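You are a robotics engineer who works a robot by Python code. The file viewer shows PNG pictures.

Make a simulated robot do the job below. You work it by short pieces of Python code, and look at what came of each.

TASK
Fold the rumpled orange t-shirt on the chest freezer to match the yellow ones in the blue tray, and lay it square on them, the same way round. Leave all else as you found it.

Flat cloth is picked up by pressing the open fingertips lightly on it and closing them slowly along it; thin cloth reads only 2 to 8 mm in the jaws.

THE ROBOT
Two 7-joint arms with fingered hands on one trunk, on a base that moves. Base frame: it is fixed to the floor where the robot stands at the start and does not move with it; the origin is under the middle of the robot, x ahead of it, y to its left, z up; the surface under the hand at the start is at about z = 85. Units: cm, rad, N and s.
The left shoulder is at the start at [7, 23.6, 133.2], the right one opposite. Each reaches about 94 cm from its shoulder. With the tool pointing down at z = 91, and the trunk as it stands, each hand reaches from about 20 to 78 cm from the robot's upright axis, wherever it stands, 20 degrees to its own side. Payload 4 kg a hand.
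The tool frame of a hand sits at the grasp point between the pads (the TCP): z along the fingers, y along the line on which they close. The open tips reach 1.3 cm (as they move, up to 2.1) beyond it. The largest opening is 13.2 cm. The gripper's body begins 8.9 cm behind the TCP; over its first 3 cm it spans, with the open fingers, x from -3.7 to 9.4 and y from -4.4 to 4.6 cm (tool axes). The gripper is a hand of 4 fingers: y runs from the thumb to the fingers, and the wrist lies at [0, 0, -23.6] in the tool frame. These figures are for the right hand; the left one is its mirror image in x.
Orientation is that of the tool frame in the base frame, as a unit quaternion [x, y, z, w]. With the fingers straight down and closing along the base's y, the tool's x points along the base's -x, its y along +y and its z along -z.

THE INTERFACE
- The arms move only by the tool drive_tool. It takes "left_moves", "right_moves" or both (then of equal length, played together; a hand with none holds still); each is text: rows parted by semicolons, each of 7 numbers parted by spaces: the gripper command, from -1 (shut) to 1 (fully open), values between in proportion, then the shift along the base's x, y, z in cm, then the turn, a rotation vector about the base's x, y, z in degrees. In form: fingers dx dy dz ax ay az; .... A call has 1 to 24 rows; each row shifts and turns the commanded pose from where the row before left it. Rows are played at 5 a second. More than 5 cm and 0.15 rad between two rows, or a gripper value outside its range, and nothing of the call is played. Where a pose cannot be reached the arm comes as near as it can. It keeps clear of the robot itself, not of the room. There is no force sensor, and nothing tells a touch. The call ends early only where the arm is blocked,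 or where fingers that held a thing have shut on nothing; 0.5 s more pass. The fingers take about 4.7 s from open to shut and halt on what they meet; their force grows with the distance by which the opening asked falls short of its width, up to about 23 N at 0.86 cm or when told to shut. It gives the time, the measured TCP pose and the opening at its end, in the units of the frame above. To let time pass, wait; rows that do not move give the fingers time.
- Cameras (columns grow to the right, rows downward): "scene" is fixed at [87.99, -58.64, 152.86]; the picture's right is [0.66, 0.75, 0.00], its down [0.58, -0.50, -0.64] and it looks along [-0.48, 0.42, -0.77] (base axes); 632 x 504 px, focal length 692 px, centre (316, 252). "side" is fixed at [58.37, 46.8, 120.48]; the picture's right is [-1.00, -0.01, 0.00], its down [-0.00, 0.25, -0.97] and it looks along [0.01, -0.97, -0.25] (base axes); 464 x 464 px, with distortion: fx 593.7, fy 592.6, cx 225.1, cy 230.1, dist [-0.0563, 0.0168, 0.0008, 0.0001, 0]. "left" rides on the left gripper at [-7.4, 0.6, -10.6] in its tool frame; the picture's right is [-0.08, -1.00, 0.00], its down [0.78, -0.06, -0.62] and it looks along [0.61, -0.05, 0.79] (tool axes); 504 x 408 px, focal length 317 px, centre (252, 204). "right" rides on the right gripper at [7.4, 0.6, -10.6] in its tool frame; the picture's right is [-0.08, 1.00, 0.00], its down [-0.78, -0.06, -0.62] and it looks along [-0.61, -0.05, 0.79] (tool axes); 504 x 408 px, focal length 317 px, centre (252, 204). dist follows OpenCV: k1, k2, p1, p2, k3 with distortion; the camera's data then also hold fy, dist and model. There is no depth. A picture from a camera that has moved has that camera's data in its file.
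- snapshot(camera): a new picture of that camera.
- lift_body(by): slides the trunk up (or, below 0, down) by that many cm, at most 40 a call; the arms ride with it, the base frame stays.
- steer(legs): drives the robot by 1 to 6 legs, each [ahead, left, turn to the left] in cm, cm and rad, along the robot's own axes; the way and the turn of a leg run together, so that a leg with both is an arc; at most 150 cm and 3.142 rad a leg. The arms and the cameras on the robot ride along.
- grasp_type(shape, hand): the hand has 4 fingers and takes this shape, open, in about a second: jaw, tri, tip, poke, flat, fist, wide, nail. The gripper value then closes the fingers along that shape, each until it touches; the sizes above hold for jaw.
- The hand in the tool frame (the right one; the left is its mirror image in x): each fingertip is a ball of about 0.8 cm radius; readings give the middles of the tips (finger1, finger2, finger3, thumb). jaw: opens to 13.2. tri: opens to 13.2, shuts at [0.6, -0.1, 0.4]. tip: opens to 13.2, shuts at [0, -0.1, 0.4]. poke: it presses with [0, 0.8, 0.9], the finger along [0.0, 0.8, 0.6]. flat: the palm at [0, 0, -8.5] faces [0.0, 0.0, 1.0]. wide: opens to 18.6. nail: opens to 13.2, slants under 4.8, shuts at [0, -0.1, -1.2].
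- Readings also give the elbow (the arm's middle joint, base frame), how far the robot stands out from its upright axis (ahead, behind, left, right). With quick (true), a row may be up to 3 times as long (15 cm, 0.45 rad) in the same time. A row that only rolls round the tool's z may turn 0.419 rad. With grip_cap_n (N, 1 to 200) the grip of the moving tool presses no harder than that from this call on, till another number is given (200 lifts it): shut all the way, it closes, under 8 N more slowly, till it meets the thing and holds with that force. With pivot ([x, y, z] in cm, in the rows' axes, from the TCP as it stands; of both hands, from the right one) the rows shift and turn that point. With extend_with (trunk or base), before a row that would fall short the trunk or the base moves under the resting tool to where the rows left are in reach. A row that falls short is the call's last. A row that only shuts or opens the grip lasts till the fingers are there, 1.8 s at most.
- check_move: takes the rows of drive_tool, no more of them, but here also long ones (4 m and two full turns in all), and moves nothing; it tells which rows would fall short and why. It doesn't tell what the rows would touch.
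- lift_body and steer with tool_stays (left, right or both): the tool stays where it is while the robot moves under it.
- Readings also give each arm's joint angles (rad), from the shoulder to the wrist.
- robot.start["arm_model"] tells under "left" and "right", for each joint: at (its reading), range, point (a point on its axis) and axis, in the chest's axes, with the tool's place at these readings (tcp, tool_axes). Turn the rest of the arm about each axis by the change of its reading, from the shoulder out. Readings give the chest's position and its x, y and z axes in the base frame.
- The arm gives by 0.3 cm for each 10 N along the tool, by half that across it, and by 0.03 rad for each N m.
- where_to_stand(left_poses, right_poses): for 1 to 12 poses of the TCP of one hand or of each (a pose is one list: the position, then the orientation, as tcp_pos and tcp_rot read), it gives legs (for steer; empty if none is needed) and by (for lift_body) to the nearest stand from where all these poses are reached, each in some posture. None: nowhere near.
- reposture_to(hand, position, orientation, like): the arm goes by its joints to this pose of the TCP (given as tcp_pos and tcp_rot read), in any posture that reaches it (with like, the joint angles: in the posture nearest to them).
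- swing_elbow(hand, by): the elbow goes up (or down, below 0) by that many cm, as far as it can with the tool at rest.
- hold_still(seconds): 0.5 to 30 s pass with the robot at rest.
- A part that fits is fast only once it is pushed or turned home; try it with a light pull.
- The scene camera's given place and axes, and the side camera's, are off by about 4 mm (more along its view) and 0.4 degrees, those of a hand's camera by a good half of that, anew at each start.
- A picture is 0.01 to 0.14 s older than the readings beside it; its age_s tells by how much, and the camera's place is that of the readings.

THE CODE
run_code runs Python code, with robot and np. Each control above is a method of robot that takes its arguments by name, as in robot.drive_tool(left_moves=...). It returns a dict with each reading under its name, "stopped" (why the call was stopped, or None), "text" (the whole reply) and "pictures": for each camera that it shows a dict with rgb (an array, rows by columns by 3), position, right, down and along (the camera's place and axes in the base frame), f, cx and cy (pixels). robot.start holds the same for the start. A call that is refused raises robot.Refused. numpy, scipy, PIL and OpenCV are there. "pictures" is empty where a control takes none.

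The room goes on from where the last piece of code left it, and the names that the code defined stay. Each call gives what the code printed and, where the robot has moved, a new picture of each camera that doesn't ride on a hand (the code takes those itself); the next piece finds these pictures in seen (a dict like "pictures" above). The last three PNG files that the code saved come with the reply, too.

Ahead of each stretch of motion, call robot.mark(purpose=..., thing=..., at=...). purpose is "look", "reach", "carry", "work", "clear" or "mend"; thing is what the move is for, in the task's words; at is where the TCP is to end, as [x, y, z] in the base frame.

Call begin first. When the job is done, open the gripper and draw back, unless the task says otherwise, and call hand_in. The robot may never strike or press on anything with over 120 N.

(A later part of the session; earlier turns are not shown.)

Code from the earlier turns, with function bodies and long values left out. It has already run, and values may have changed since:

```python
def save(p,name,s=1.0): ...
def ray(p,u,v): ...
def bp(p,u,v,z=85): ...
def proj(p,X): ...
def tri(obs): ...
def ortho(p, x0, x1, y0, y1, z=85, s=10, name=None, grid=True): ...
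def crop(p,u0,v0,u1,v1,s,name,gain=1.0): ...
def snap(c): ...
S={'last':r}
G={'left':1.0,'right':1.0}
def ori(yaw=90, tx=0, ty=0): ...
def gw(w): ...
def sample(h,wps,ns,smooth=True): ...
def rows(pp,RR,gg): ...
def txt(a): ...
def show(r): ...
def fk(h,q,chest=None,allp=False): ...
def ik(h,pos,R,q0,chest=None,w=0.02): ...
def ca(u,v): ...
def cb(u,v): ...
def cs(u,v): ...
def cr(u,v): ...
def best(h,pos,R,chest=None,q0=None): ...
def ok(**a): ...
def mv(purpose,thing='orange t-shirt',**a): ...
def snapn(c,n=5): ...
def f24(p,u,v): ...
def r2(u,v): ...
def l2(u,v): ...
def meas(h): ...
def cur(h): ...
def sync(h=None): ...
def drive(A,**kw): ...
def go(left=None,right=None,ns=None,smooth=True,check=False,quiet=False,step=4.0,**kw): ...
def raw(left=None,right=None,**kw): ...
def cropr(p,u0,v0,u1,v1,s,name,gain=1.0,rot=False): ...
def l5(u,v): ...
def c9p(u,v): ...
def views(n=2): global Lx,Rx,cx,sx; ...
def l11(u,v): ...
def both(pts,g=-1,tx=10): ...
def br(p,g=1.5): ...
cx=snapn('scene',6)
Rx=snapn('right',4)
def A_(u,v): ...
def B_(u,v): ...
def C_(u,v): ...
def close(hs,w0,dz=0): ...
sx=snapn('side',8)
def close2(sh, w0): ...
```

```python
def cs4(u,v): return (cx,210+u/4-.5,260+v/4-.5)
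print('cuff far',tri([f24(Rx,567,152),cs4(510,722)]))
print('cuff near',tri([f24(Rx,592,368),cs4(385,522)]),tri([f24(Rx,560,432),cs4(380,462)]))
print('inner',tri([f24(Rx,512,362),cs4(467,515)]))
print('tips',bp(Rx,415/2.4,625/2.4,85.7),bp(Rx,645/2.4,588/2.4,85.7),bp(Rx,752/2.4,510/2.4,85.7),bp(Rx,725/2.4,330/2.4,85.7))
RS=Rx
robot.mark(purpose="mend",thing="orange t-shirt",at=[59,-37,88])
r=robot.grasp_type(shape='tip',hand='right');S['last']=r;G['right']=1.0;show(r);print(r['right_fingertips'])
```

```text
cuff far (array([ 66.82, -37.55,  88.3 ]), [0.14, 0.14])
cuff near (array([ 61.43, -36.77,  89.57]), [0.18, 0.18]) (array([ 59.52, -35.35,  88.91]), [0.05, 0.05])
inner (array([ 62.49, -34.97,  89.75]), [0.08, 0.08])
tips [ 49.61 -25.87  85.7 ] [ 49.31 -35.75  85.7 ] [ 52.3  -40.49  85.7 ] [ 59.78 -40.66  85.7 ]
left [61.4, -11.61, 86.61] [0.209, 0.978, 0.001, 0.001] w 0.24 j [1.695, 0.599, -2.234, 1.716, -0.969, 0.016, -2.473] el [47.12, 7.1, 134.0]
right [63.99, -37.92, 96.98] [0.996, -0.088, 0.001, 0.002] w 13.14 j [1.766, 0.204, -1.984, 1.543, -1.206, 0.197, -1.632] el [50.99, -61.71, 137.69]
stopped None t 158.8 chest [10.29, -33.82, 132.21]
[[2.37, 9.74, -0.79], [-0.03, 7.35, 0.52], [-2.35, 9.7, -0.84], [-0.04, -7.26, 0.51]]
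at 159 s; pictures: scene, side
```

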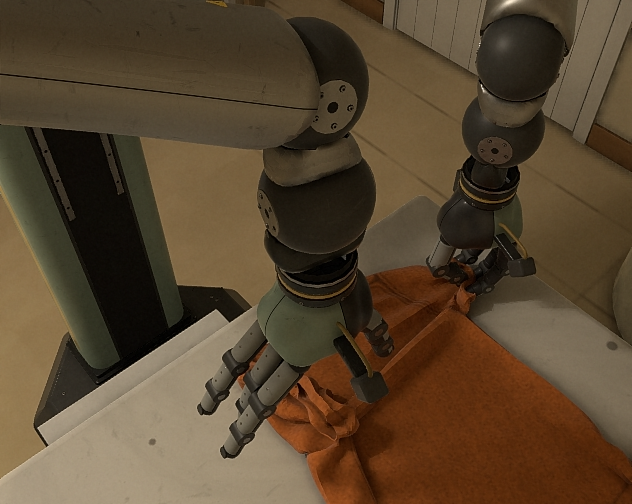

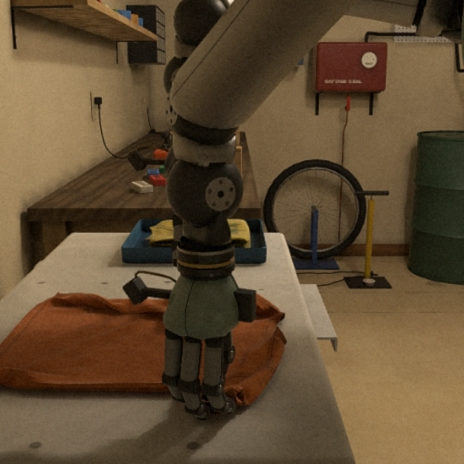

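```python
mv('mend',right=[([61.3,-36.7,94],ori(175),gw(3.8))],ns=[14])
print(S['last']['right_fingertips'])
mv('mend',right=[([60.6,-36.3,89.0],ori(177),gw(3.8))],ns=[4])
print(S['last']['right_fingertips'])
Rx=snapn('right',2);save(br(Rx,1.4),'r.png',2)
```

```text
left [61.4, -11.61, 86.61] [0.209, 0.978, 0.001, 0.001] w 0.24 j [1.695, 0.599, -2.234, 1.714, -0.969, 0.016, -2.473] el [47.12, 7.1, 134.0]
right [61.38, -36.72, 94.03] [0.999, -0.044, 0.001, 0.001] w 3.83 j [1.721, 0.188, -2.0, 1.604, -1.168, 0.129, -1.644] el [51.3, -61.21, 136.09]
stopped None t 162.1 chest [10.29, -33.81, 132.21]
[[2.31, 9.92, -0.86], [0.07, 2.72, 0.5], [-2.3, 10.34, -1.12], [0.0, -2.85, 0.38]]
left [61.4, -11.61, 86.61] [0.209, 0.978, 0.001, 0.001] w 0.24 j [1.695, 0.599, -2.234, 1.716, -0.969, 0.016, -2.473] el [47.12, 7.1, 134.0]
right [60.72, -36.32, 89.04] [1.0, -0.028, 0.002, 0.004] w 3.83 j [1.637, 0.152, -2.049, 1.559, -1.11, 0.061, -1.681] el [51.59, -60.0, 133.12]
stopped None t 163.2 chest [10.31, -33.8, 132.22]
[[2.31, 9.92, -0.86], [0.07, 2.72, 0.5], [-2.3, 10.34, -1.12], [0.0, -2.85, 0.38]]
at 163 s; pictures: scene, side, r.png
```

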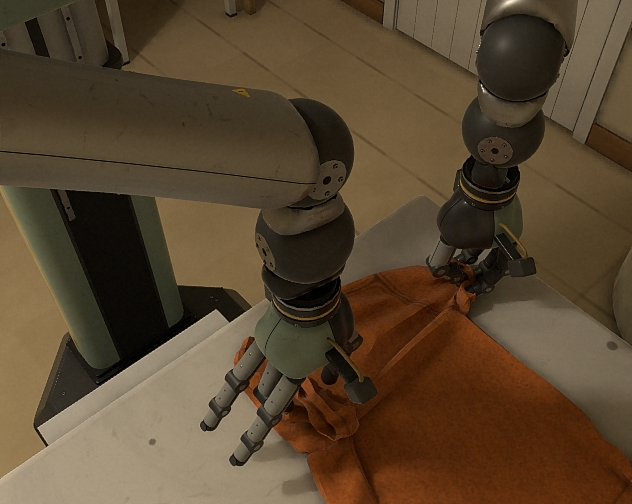

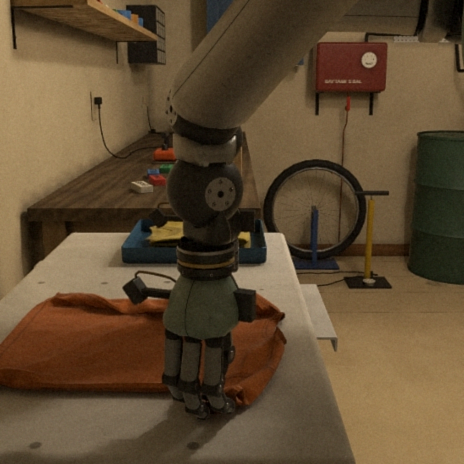

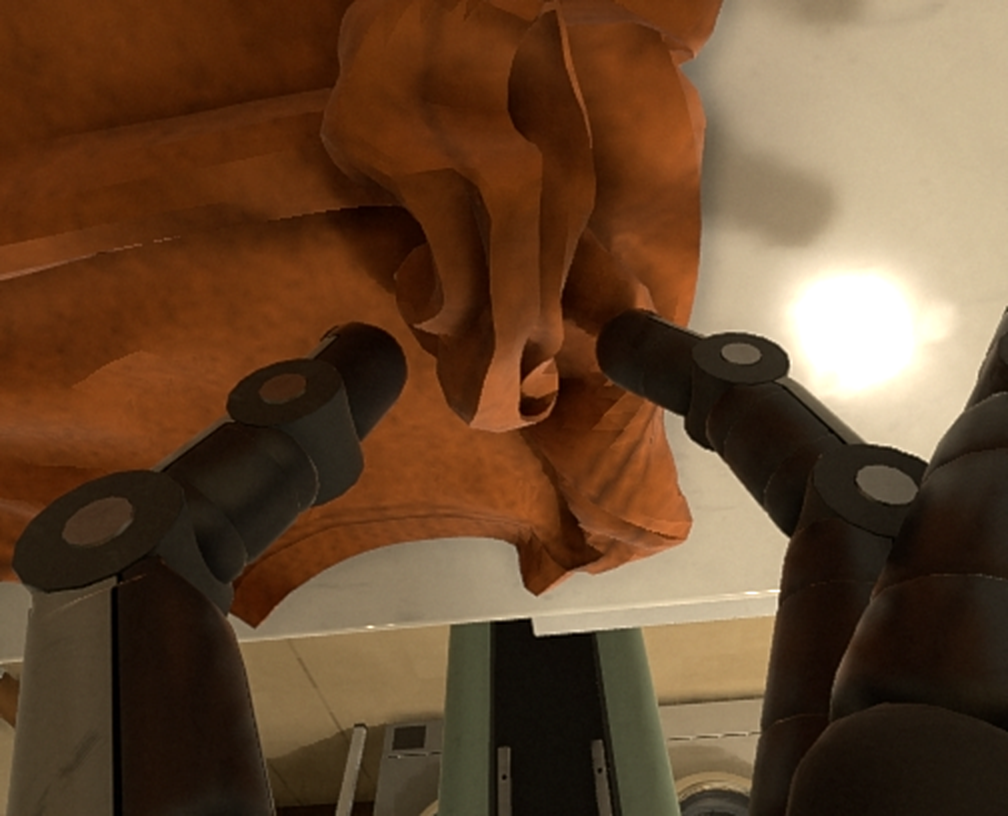

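```python
r=raw(right=[[gw(3),-0.4,0,0,0,0,0],[gw(2.2),-0.15,0,0,0,0,0],[-1,0,0,0,0,0,0],[-1,0,0,0,0,0,0]]);print(r['right_fingertips'])
mv('mend',right=[([60,-33.5,90.5],ori(170),-1),([60.3,-29.5,89],ori(160),-1)],ns=[4,4])
views(2);save(br(Rx,1.4),'r.png',2);crop(cx,190,240,470,504,4,'b.png',1.7)
```

```text
left [61.4, -11.6, 86.61] [0.209, 0.978, 0.001, 0.001] w 0.24 j [1.695, 0.599, -2.234, 1.714, -0.969, 0.016, -2.473] el [47.12, 7.1, 134.0]
right [60.1, -36.27, 89.0] [1.0, -0.024, 0.002, 0.004] w 0.97 j [1.635, 0.155, -2.047, 1.58, -1.11, 0.051, -1.674] el [51.59, -60.1, 133.1]
stopped None t 165.7 chest [10.3, -33.81, 132.22]
[[2.39, 8.65, 0.01], [-0.01, 0.47, 0.28], [-2.36, 8.69, -0.18], [-0.02, -1.18, 0.22]]
left [61.41, -11.6, 86.6] [0.209, 0.978, 0.001, 0.001] w 0.24 j [1.695, 0.599, -2.234, 1.714, -0.969, 0.016, -2.473] el [47.12, 7.1, 134.0]
right [60.38, -29.42, 89.02] [0.985, -0.174, 0.001, 0.003] w 0.97 j [1.578, -0.012, -1.974, 1.393, -1.178, 0.07, -1.375] el [51.51, -54.21, 131.18]
stopped None t 167.9 chest [10.3, -33.76, 132.22]
at 168 s; pictures: scene, side, l.png, r.png, b.png
```

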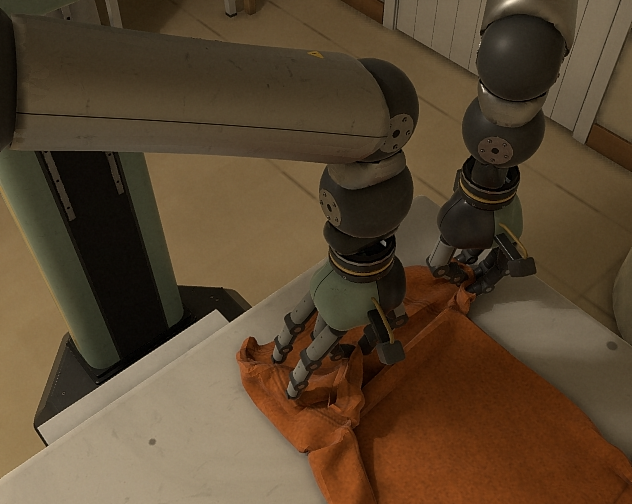

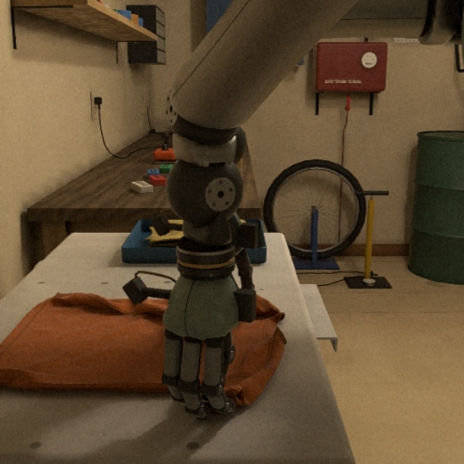

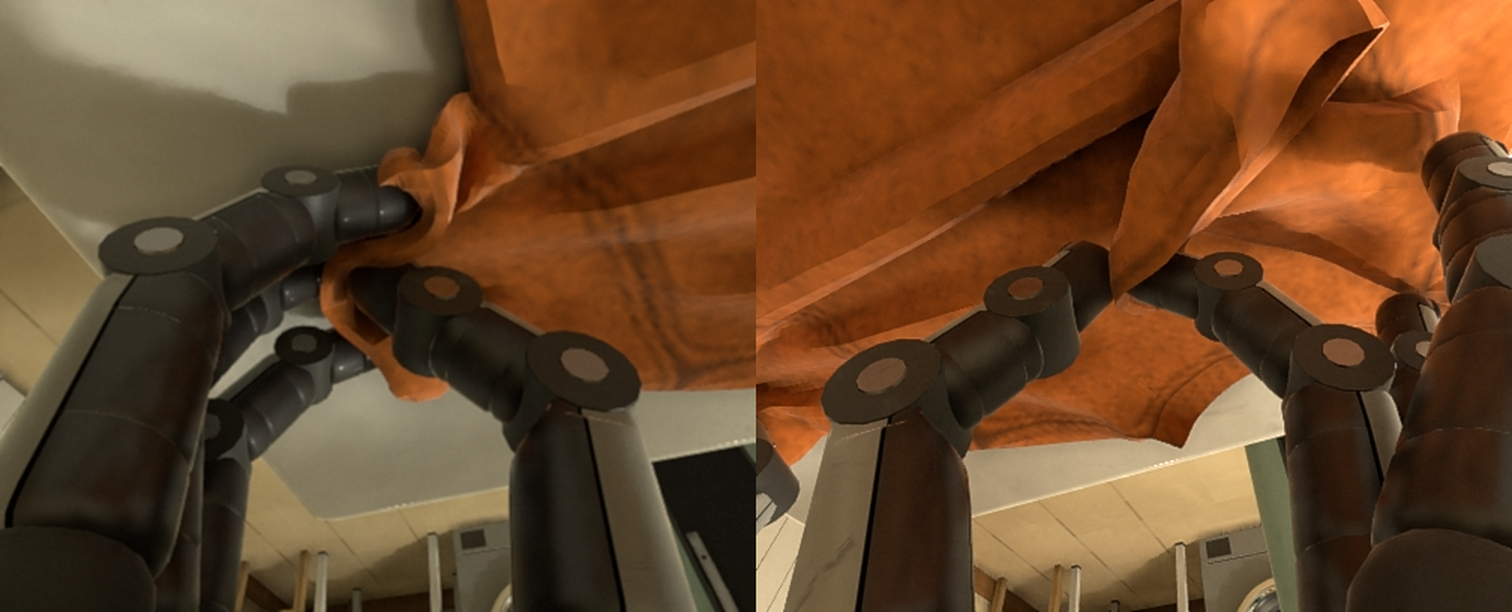

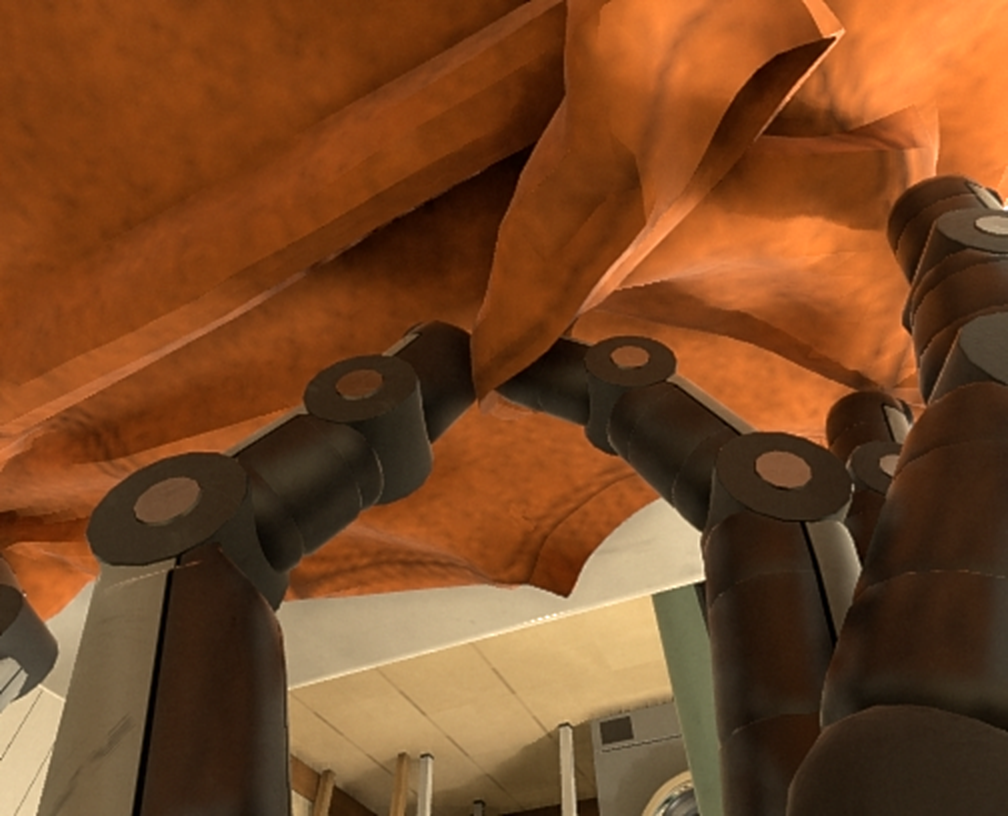

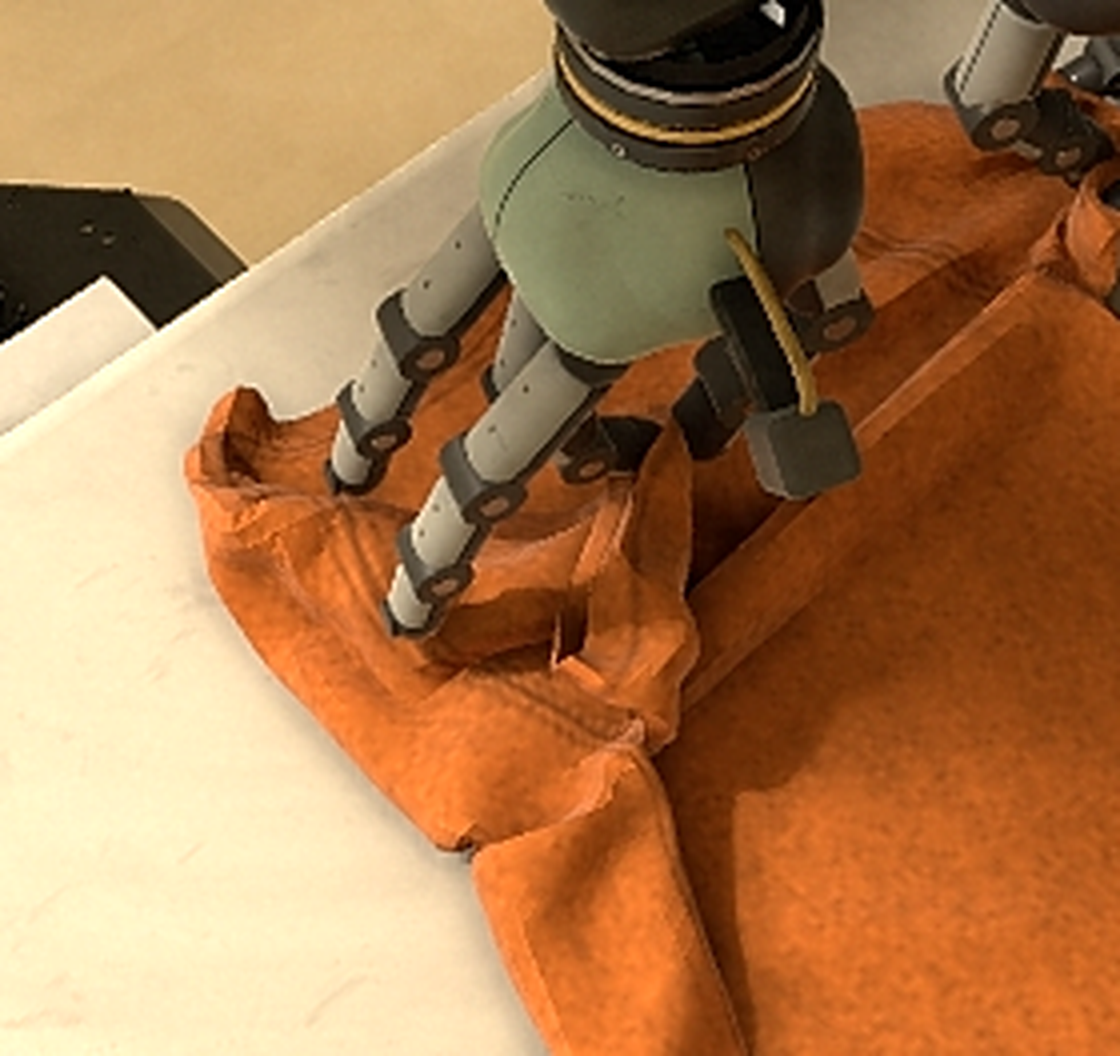

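```python
mv('mend',right=[([60.8,-26.6,88.2],ori(150),-1)],ns=[4])
views(2);save(br(Rx,1.4),'r.png',2);crop(cx,190,240,470,504,4,'b.png',1.7)
```

```text
left [61.41, -11.59, 86.6] [0.209, 0.978, 0.001, 0.001] w 0.24 j [1.695, 0.599, -2.234, 1.714, -0.969, 0.016, -2.473] el [47.12, 7.1, 134.0]
right [60.86, -26.56, 88.22] [0.966, -0.257, 0.0, 0.004] w 0.97 j [1.534, -0.099, -1.955, 1.258, -1.203, 0.077, -1.244] el [51.1, -51.2, 129.8]
stopped None t 169.2 chest [10.28, -33.75, 132.23]
at 169 s; pictures: scene, side, l.png, r.png, b.png
```

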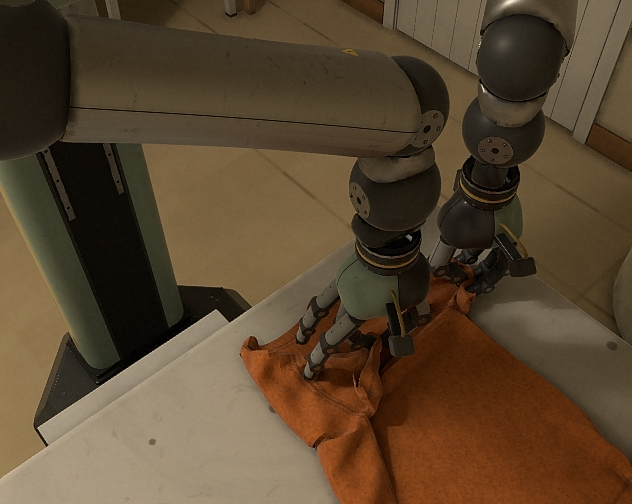

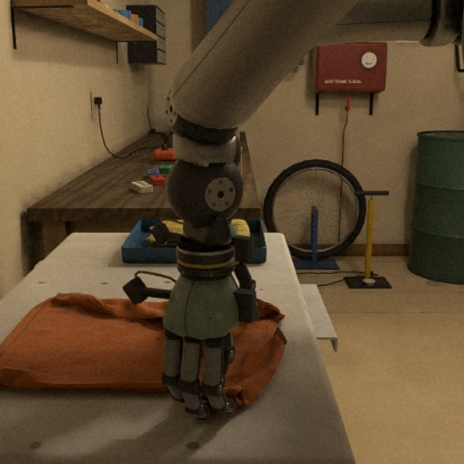

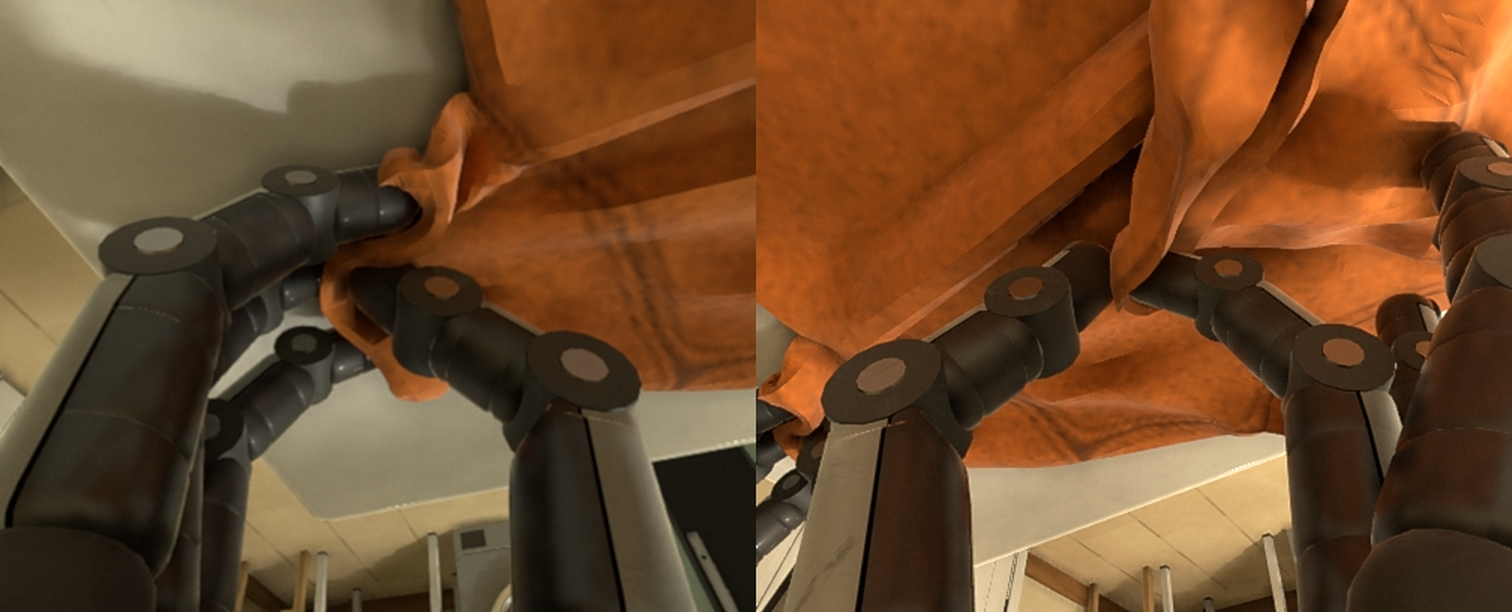

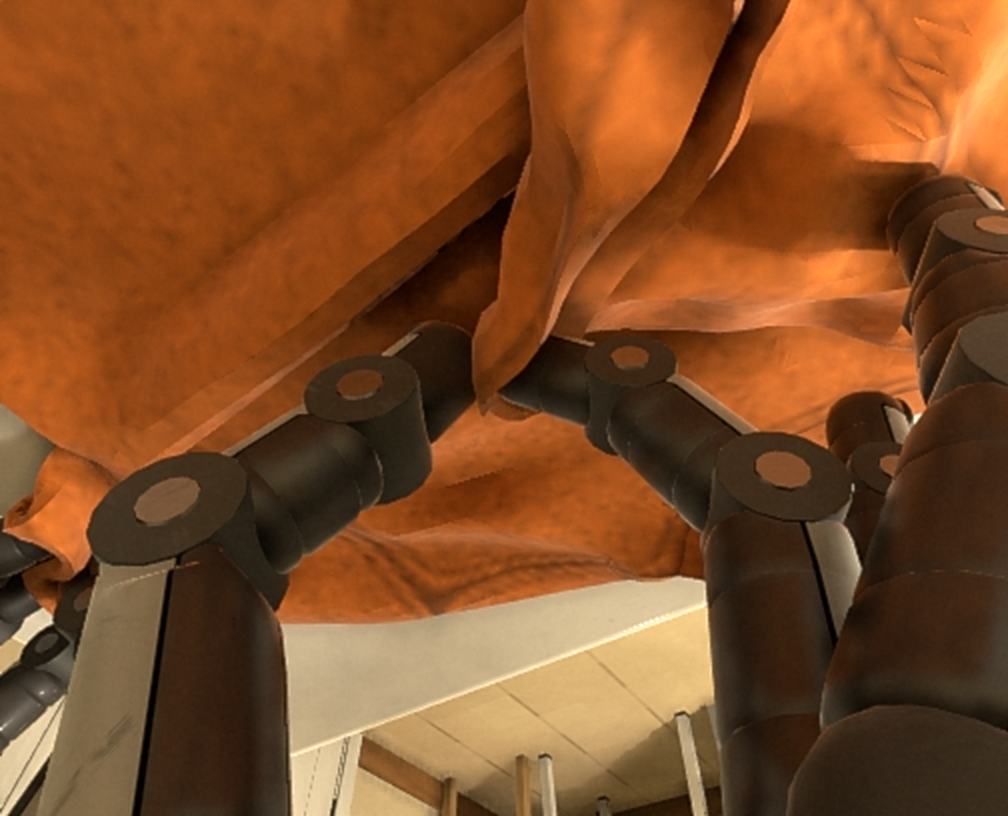

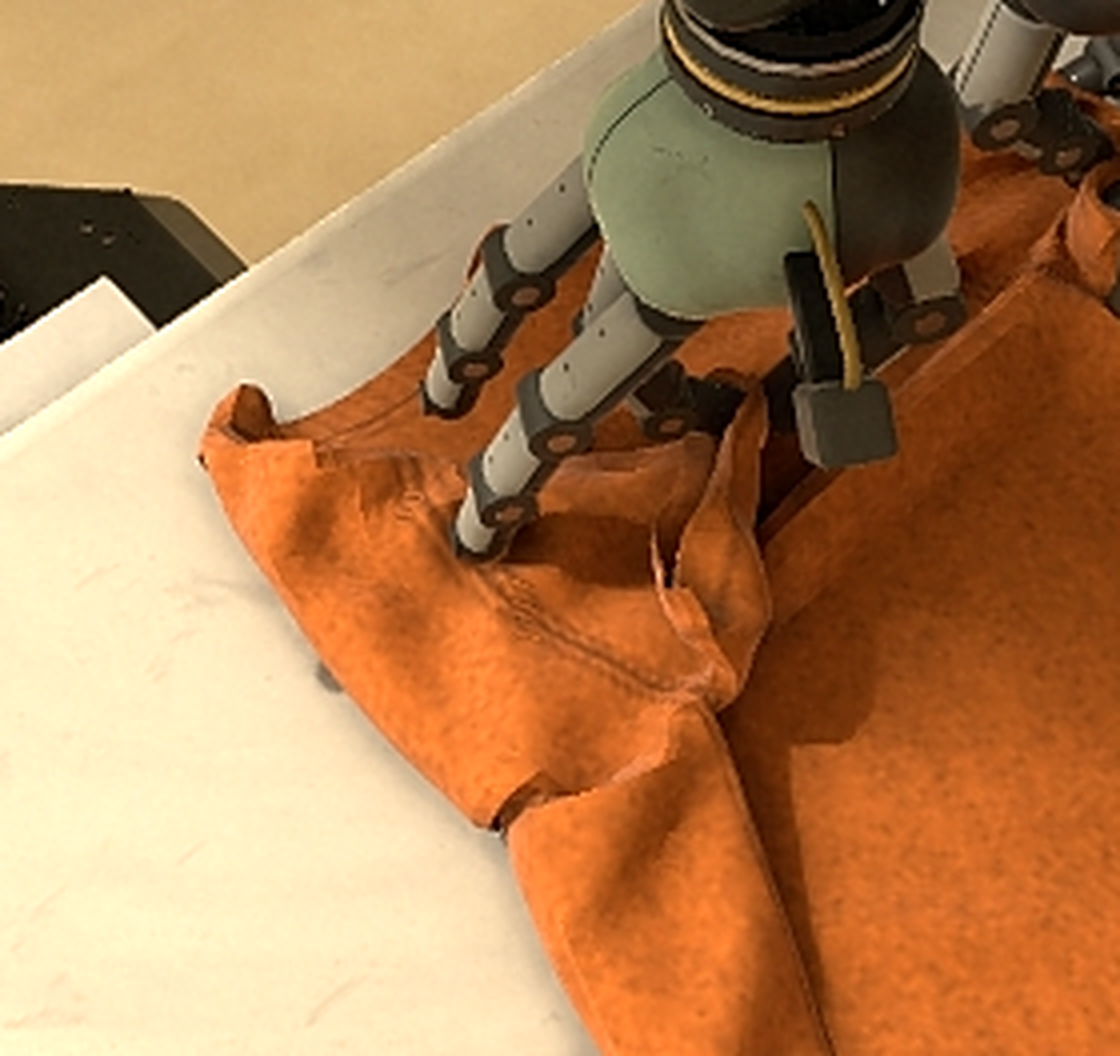

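```python
mv('mend',right=[([60.3,-29,90.3],ori(152),-1),([60,-31.8,90],ori(155),-1),([60.4,-29.6,88.3],ori(152),-1)],ns=[2,3,3])
views(2);crop(cx,190,240,470,504,4,'b.png',1.7);ortho(br(cx),44,80,-48,-12,z=85.7,s=26,name='a.png')
```

```text
left [61.41, -11.6, 86.6] [0.209, 0.978, 0.001, 0.001] w 0.24 j [1.695, 0.599, -2.234, 1.716, -0.969, 0.016, -2.473] el [47.12, 7.1, 134.0]
right [60.45, -29.57, 88.31] [0.971, -0.239, 0.001, 0.004] w 0.97 j [1.546, -0.007, -1.953, 1.374, -1.196, 0.044, -1.267] el [51.5, -54.3, 130.2]
stopped None t 171.3 chest [10.28, -33.76, 132.23]
at 171 s; pictures: scene, side, l.png, b.png, a.png
```

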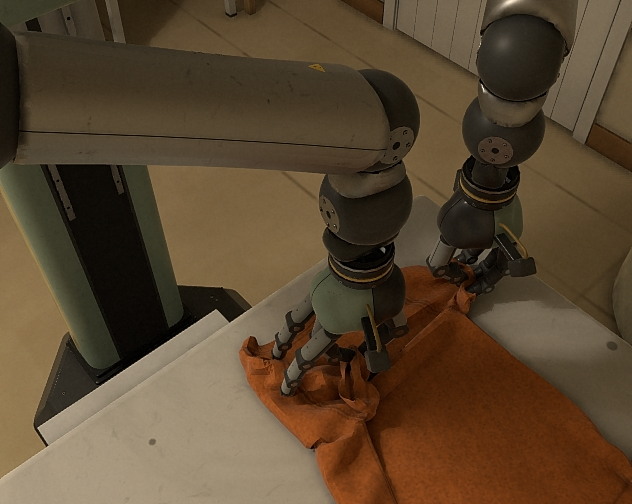

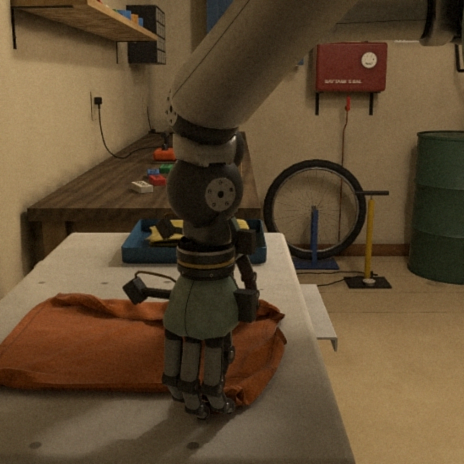

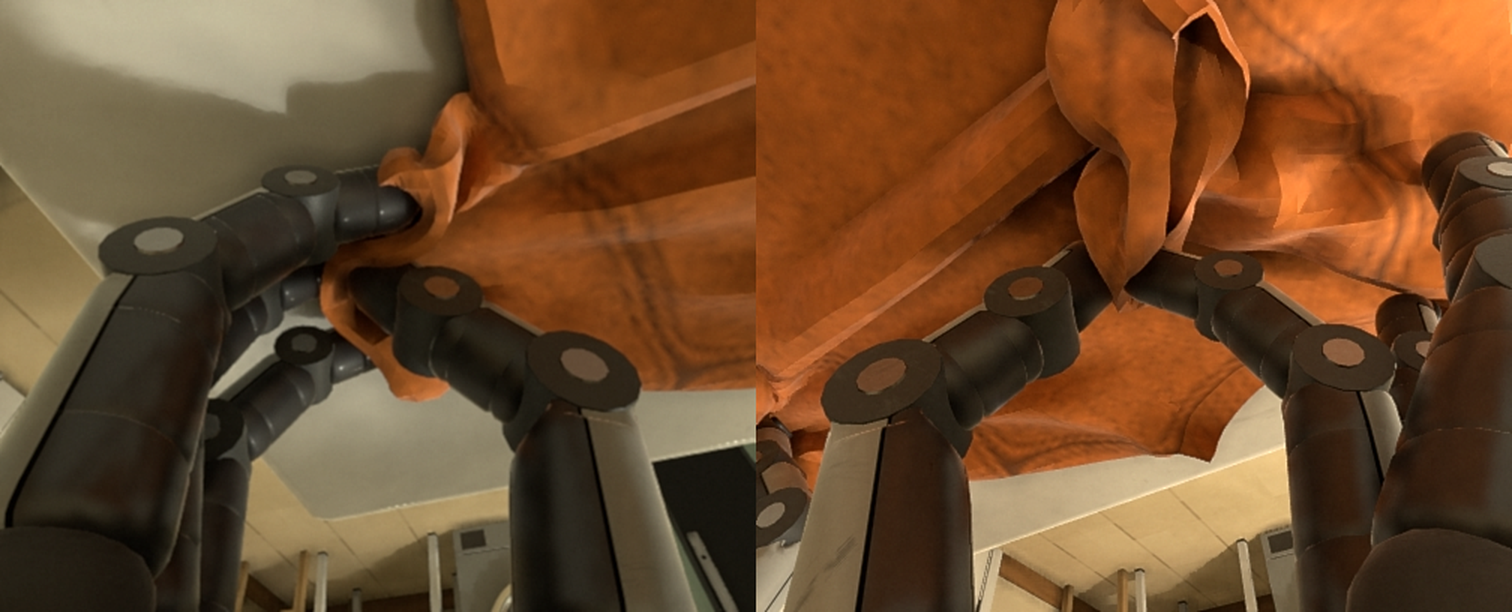

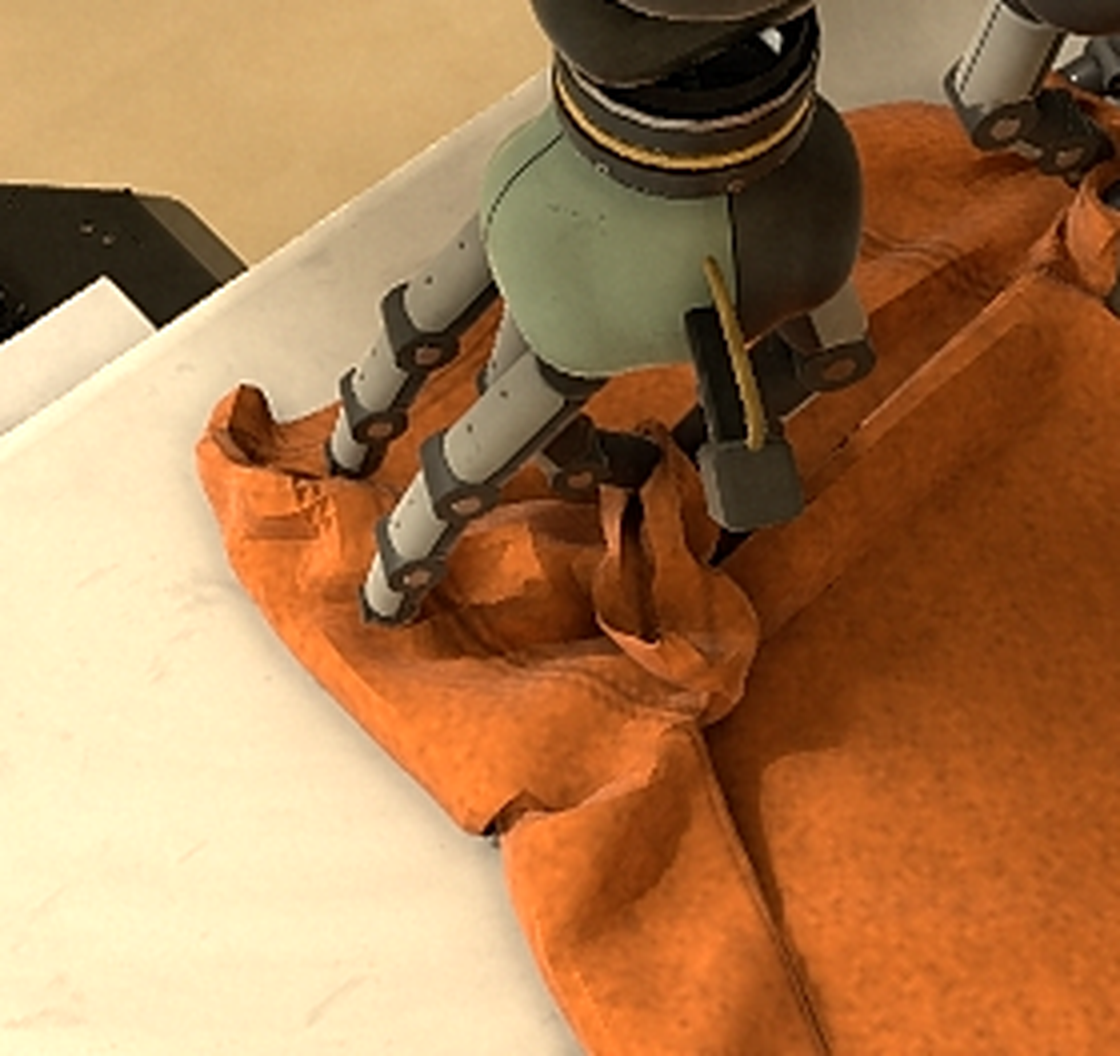

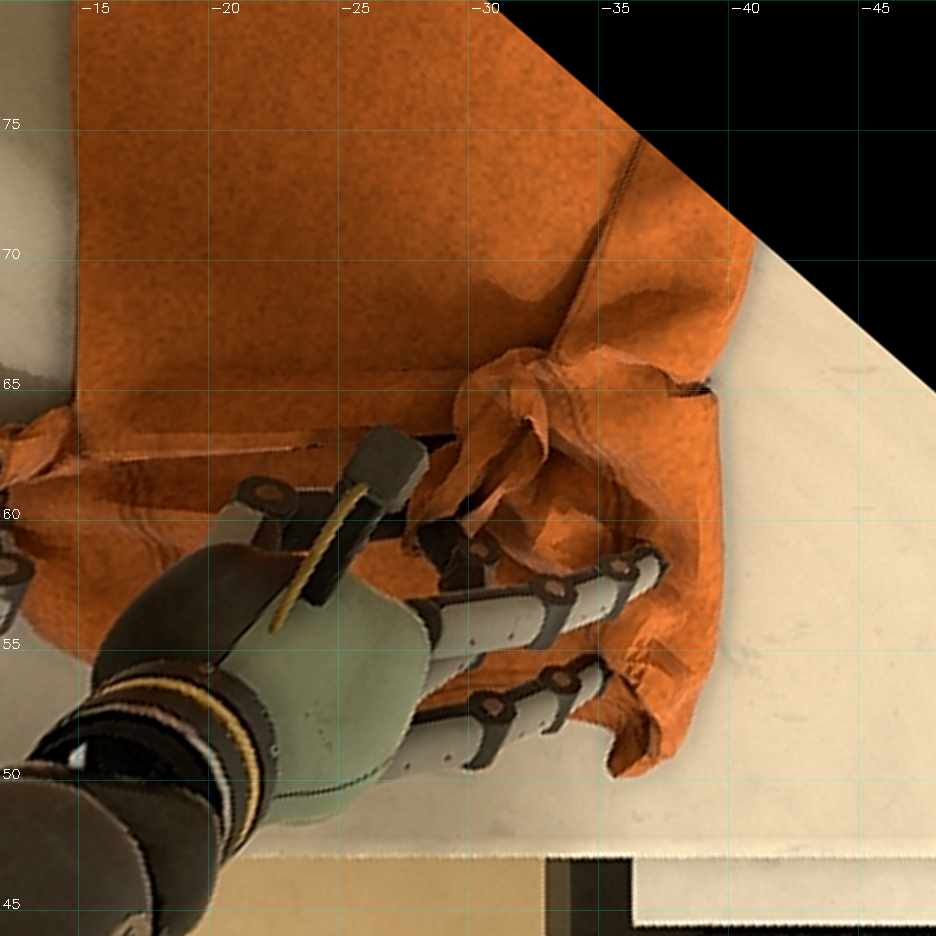

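```python
robot.mark(purpose="mend",thing="orange t-shirt",at=[61,-27.5,88])
r=raw(right=[[gw(3.2),0.3,0.8,0,0,0,0],[gw(3.2),0.3,0.8,-0.2,0,0,0],[gw(3.2),0,0,0,0,0,0]])
mv('mend',right=[([61.3,-28,91.5],ori(152),gw(3.2)),([63.3,-33,92],ori(155),gw(3.2)),([64,-33.6,88.6],ori(155),gw(3.2)),([66.8,-27,87.6],ori(155),gw(3.2)),([67.5,-27,92],ori(157),gw(3.2)),([72,-37,97],ori(172,0,-3),gw(4.2))],ns=[2,3,2,5,2,5])
views(2);save(br(Rx,1.4),'r.png',2);crop(sx,0,240,340,440,4,'b.png',1.8)
```

```text
left [61.41, -11.6, 86.6] [0.209, 0.978, 0.001, 0.001] w 0.24 j [1.695, 0.599, -2.234, 1.714, -0.969, 0.016, -2.473] el [47.12, 7.1, 134.0]
right [61.03, -27.99, 88.12] [0.971, -0.239, 0.001, 0.003] w 3.29 j [1.538, -0.059, -1.957, 1.299, -1.196, 0.063, -1.285] el [51.31, -52.51, 129.92]
stopped None t 172.2 chest [10.28, -33.78, 132.23]
left [61.41, -11.6, 86.6] [0.209, 0.978, 0.002, 0.001] w 0.24 j [1.695, 0.599, -2.234, 1.716, -0.969, 0.016, -2.473] el [47.01, 7.19, 134.0]
right [72.02, -37.02, 97.02] [0.997, -0.067, 0.027, -0.002] w 4.21 j [1.738, 0.077, -2.028, 1.192, -1.189, 0.264, -1.869] el [51.4, -57.38, 136.69]
stopped None t 176.5 chest [10.36, -33.85, 132.21]
at 176 s; pictures: scene, side, l.png, r.png, b.png
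```

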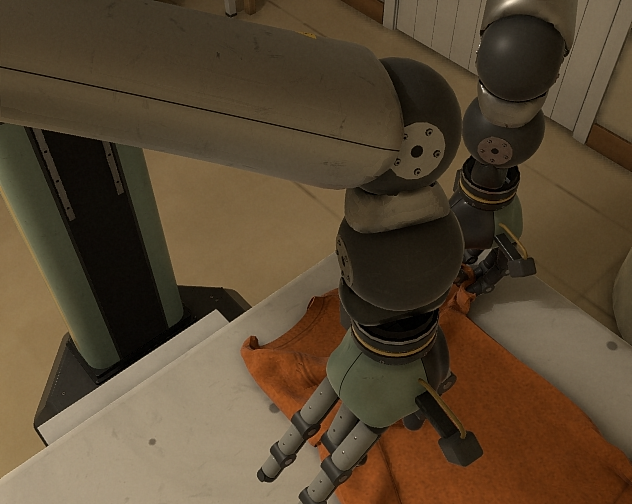

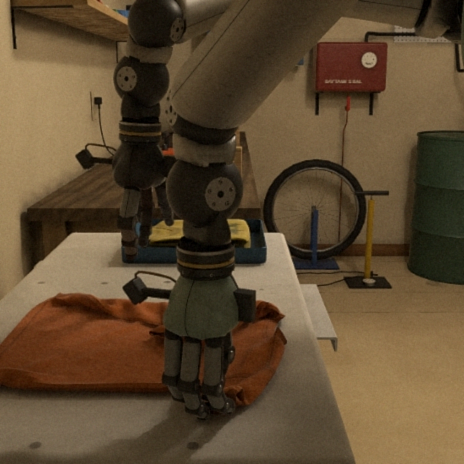

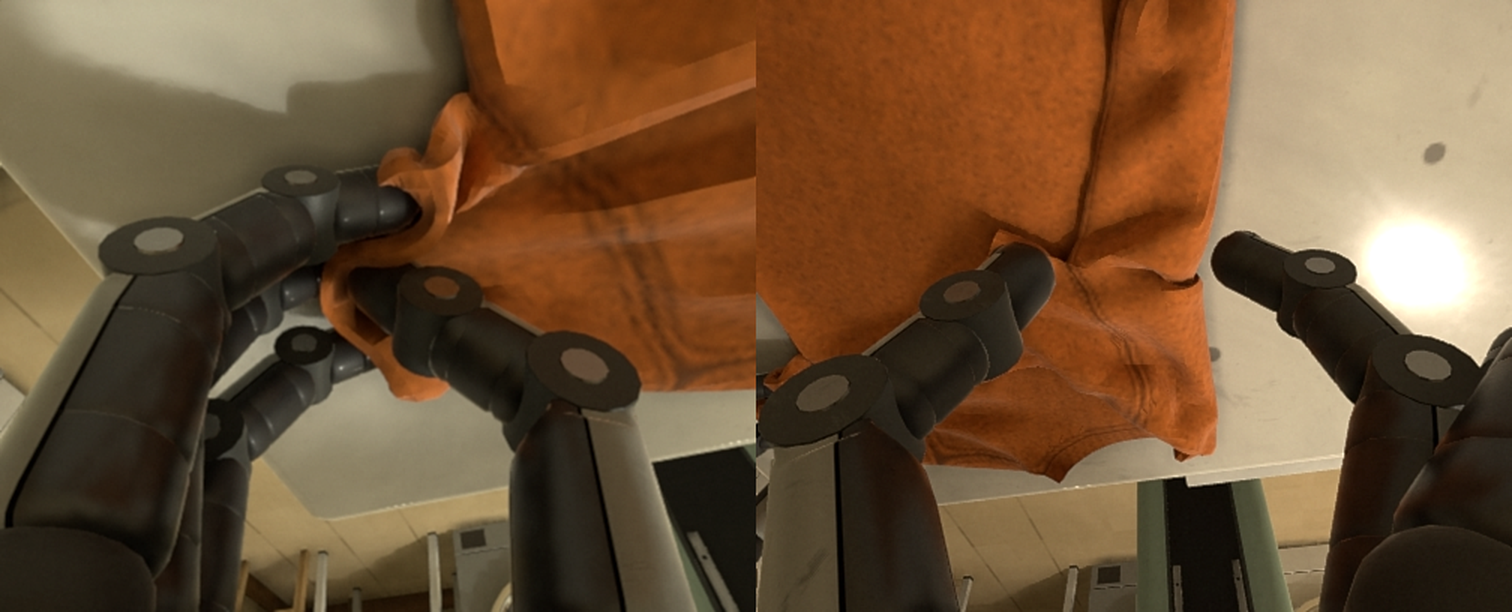

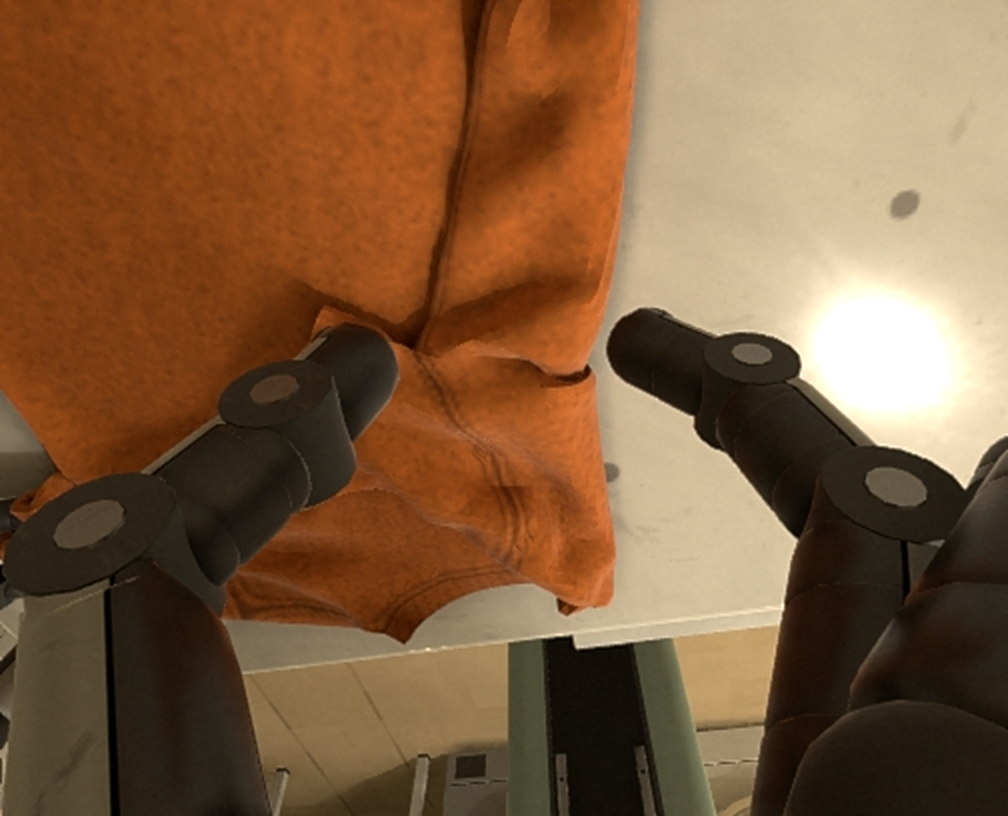

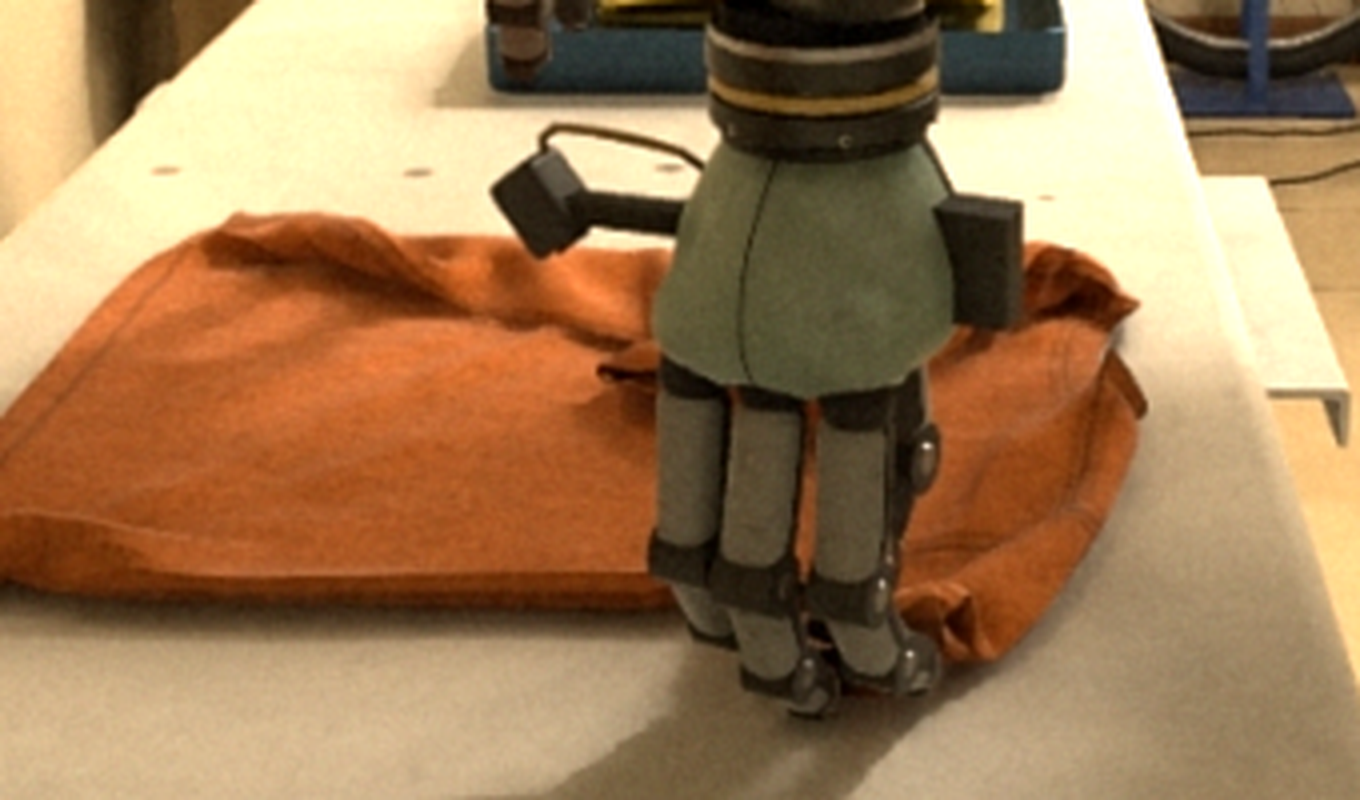

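```python
mv('work',left=[([61.2,-13,89.3],ori(-18),-1),([61,-17,91.6],ori(-5),-1),([61,-21.5,91.6],ori(10),-1),([61.3,-25.5,89],ori(24),-1)],right=[([75,-39.5,97],ori(175,0,-6),gw(4.2)),([78.5,-41.5,96.5],ori(178,0,-10),gw(4.2)),([82,-42.5,95.5],ori(180,0,-15),gw(4.2)),([84,-43,94.5],ori(180,0,-18),gw(4.2))],ns=[3,3,3,3])
views(2);crop(sx,0,240,340,440,4,'b.png',1.8);ortho(br(cx),44,90,-48,-8,z=85.7,s=22,name='a.png')
```

```text
left [61.27, -25.52, 88.97] [-0.205, 0.979, 0.002, 0.002] w 0.0 j [1.6, 0.33, -1.993, 1.632, -1.161, -0.003, -1.431] el [50.8, -1.9, 132.01]
right [84.1, -43.01, 94.54] [0.987, 0.002, 0.159, 0.0] w 4.21 j [1.679, 0.094, -2.173, 0.974, -0.932, 0.145, -2.154] el [51.6, -58.21, 134.2]
stopped None t 179.5 chest [10.45, -33.82, 132.19]
at 180 s; pictures: scene, side, l.png, b.png, a.png
```

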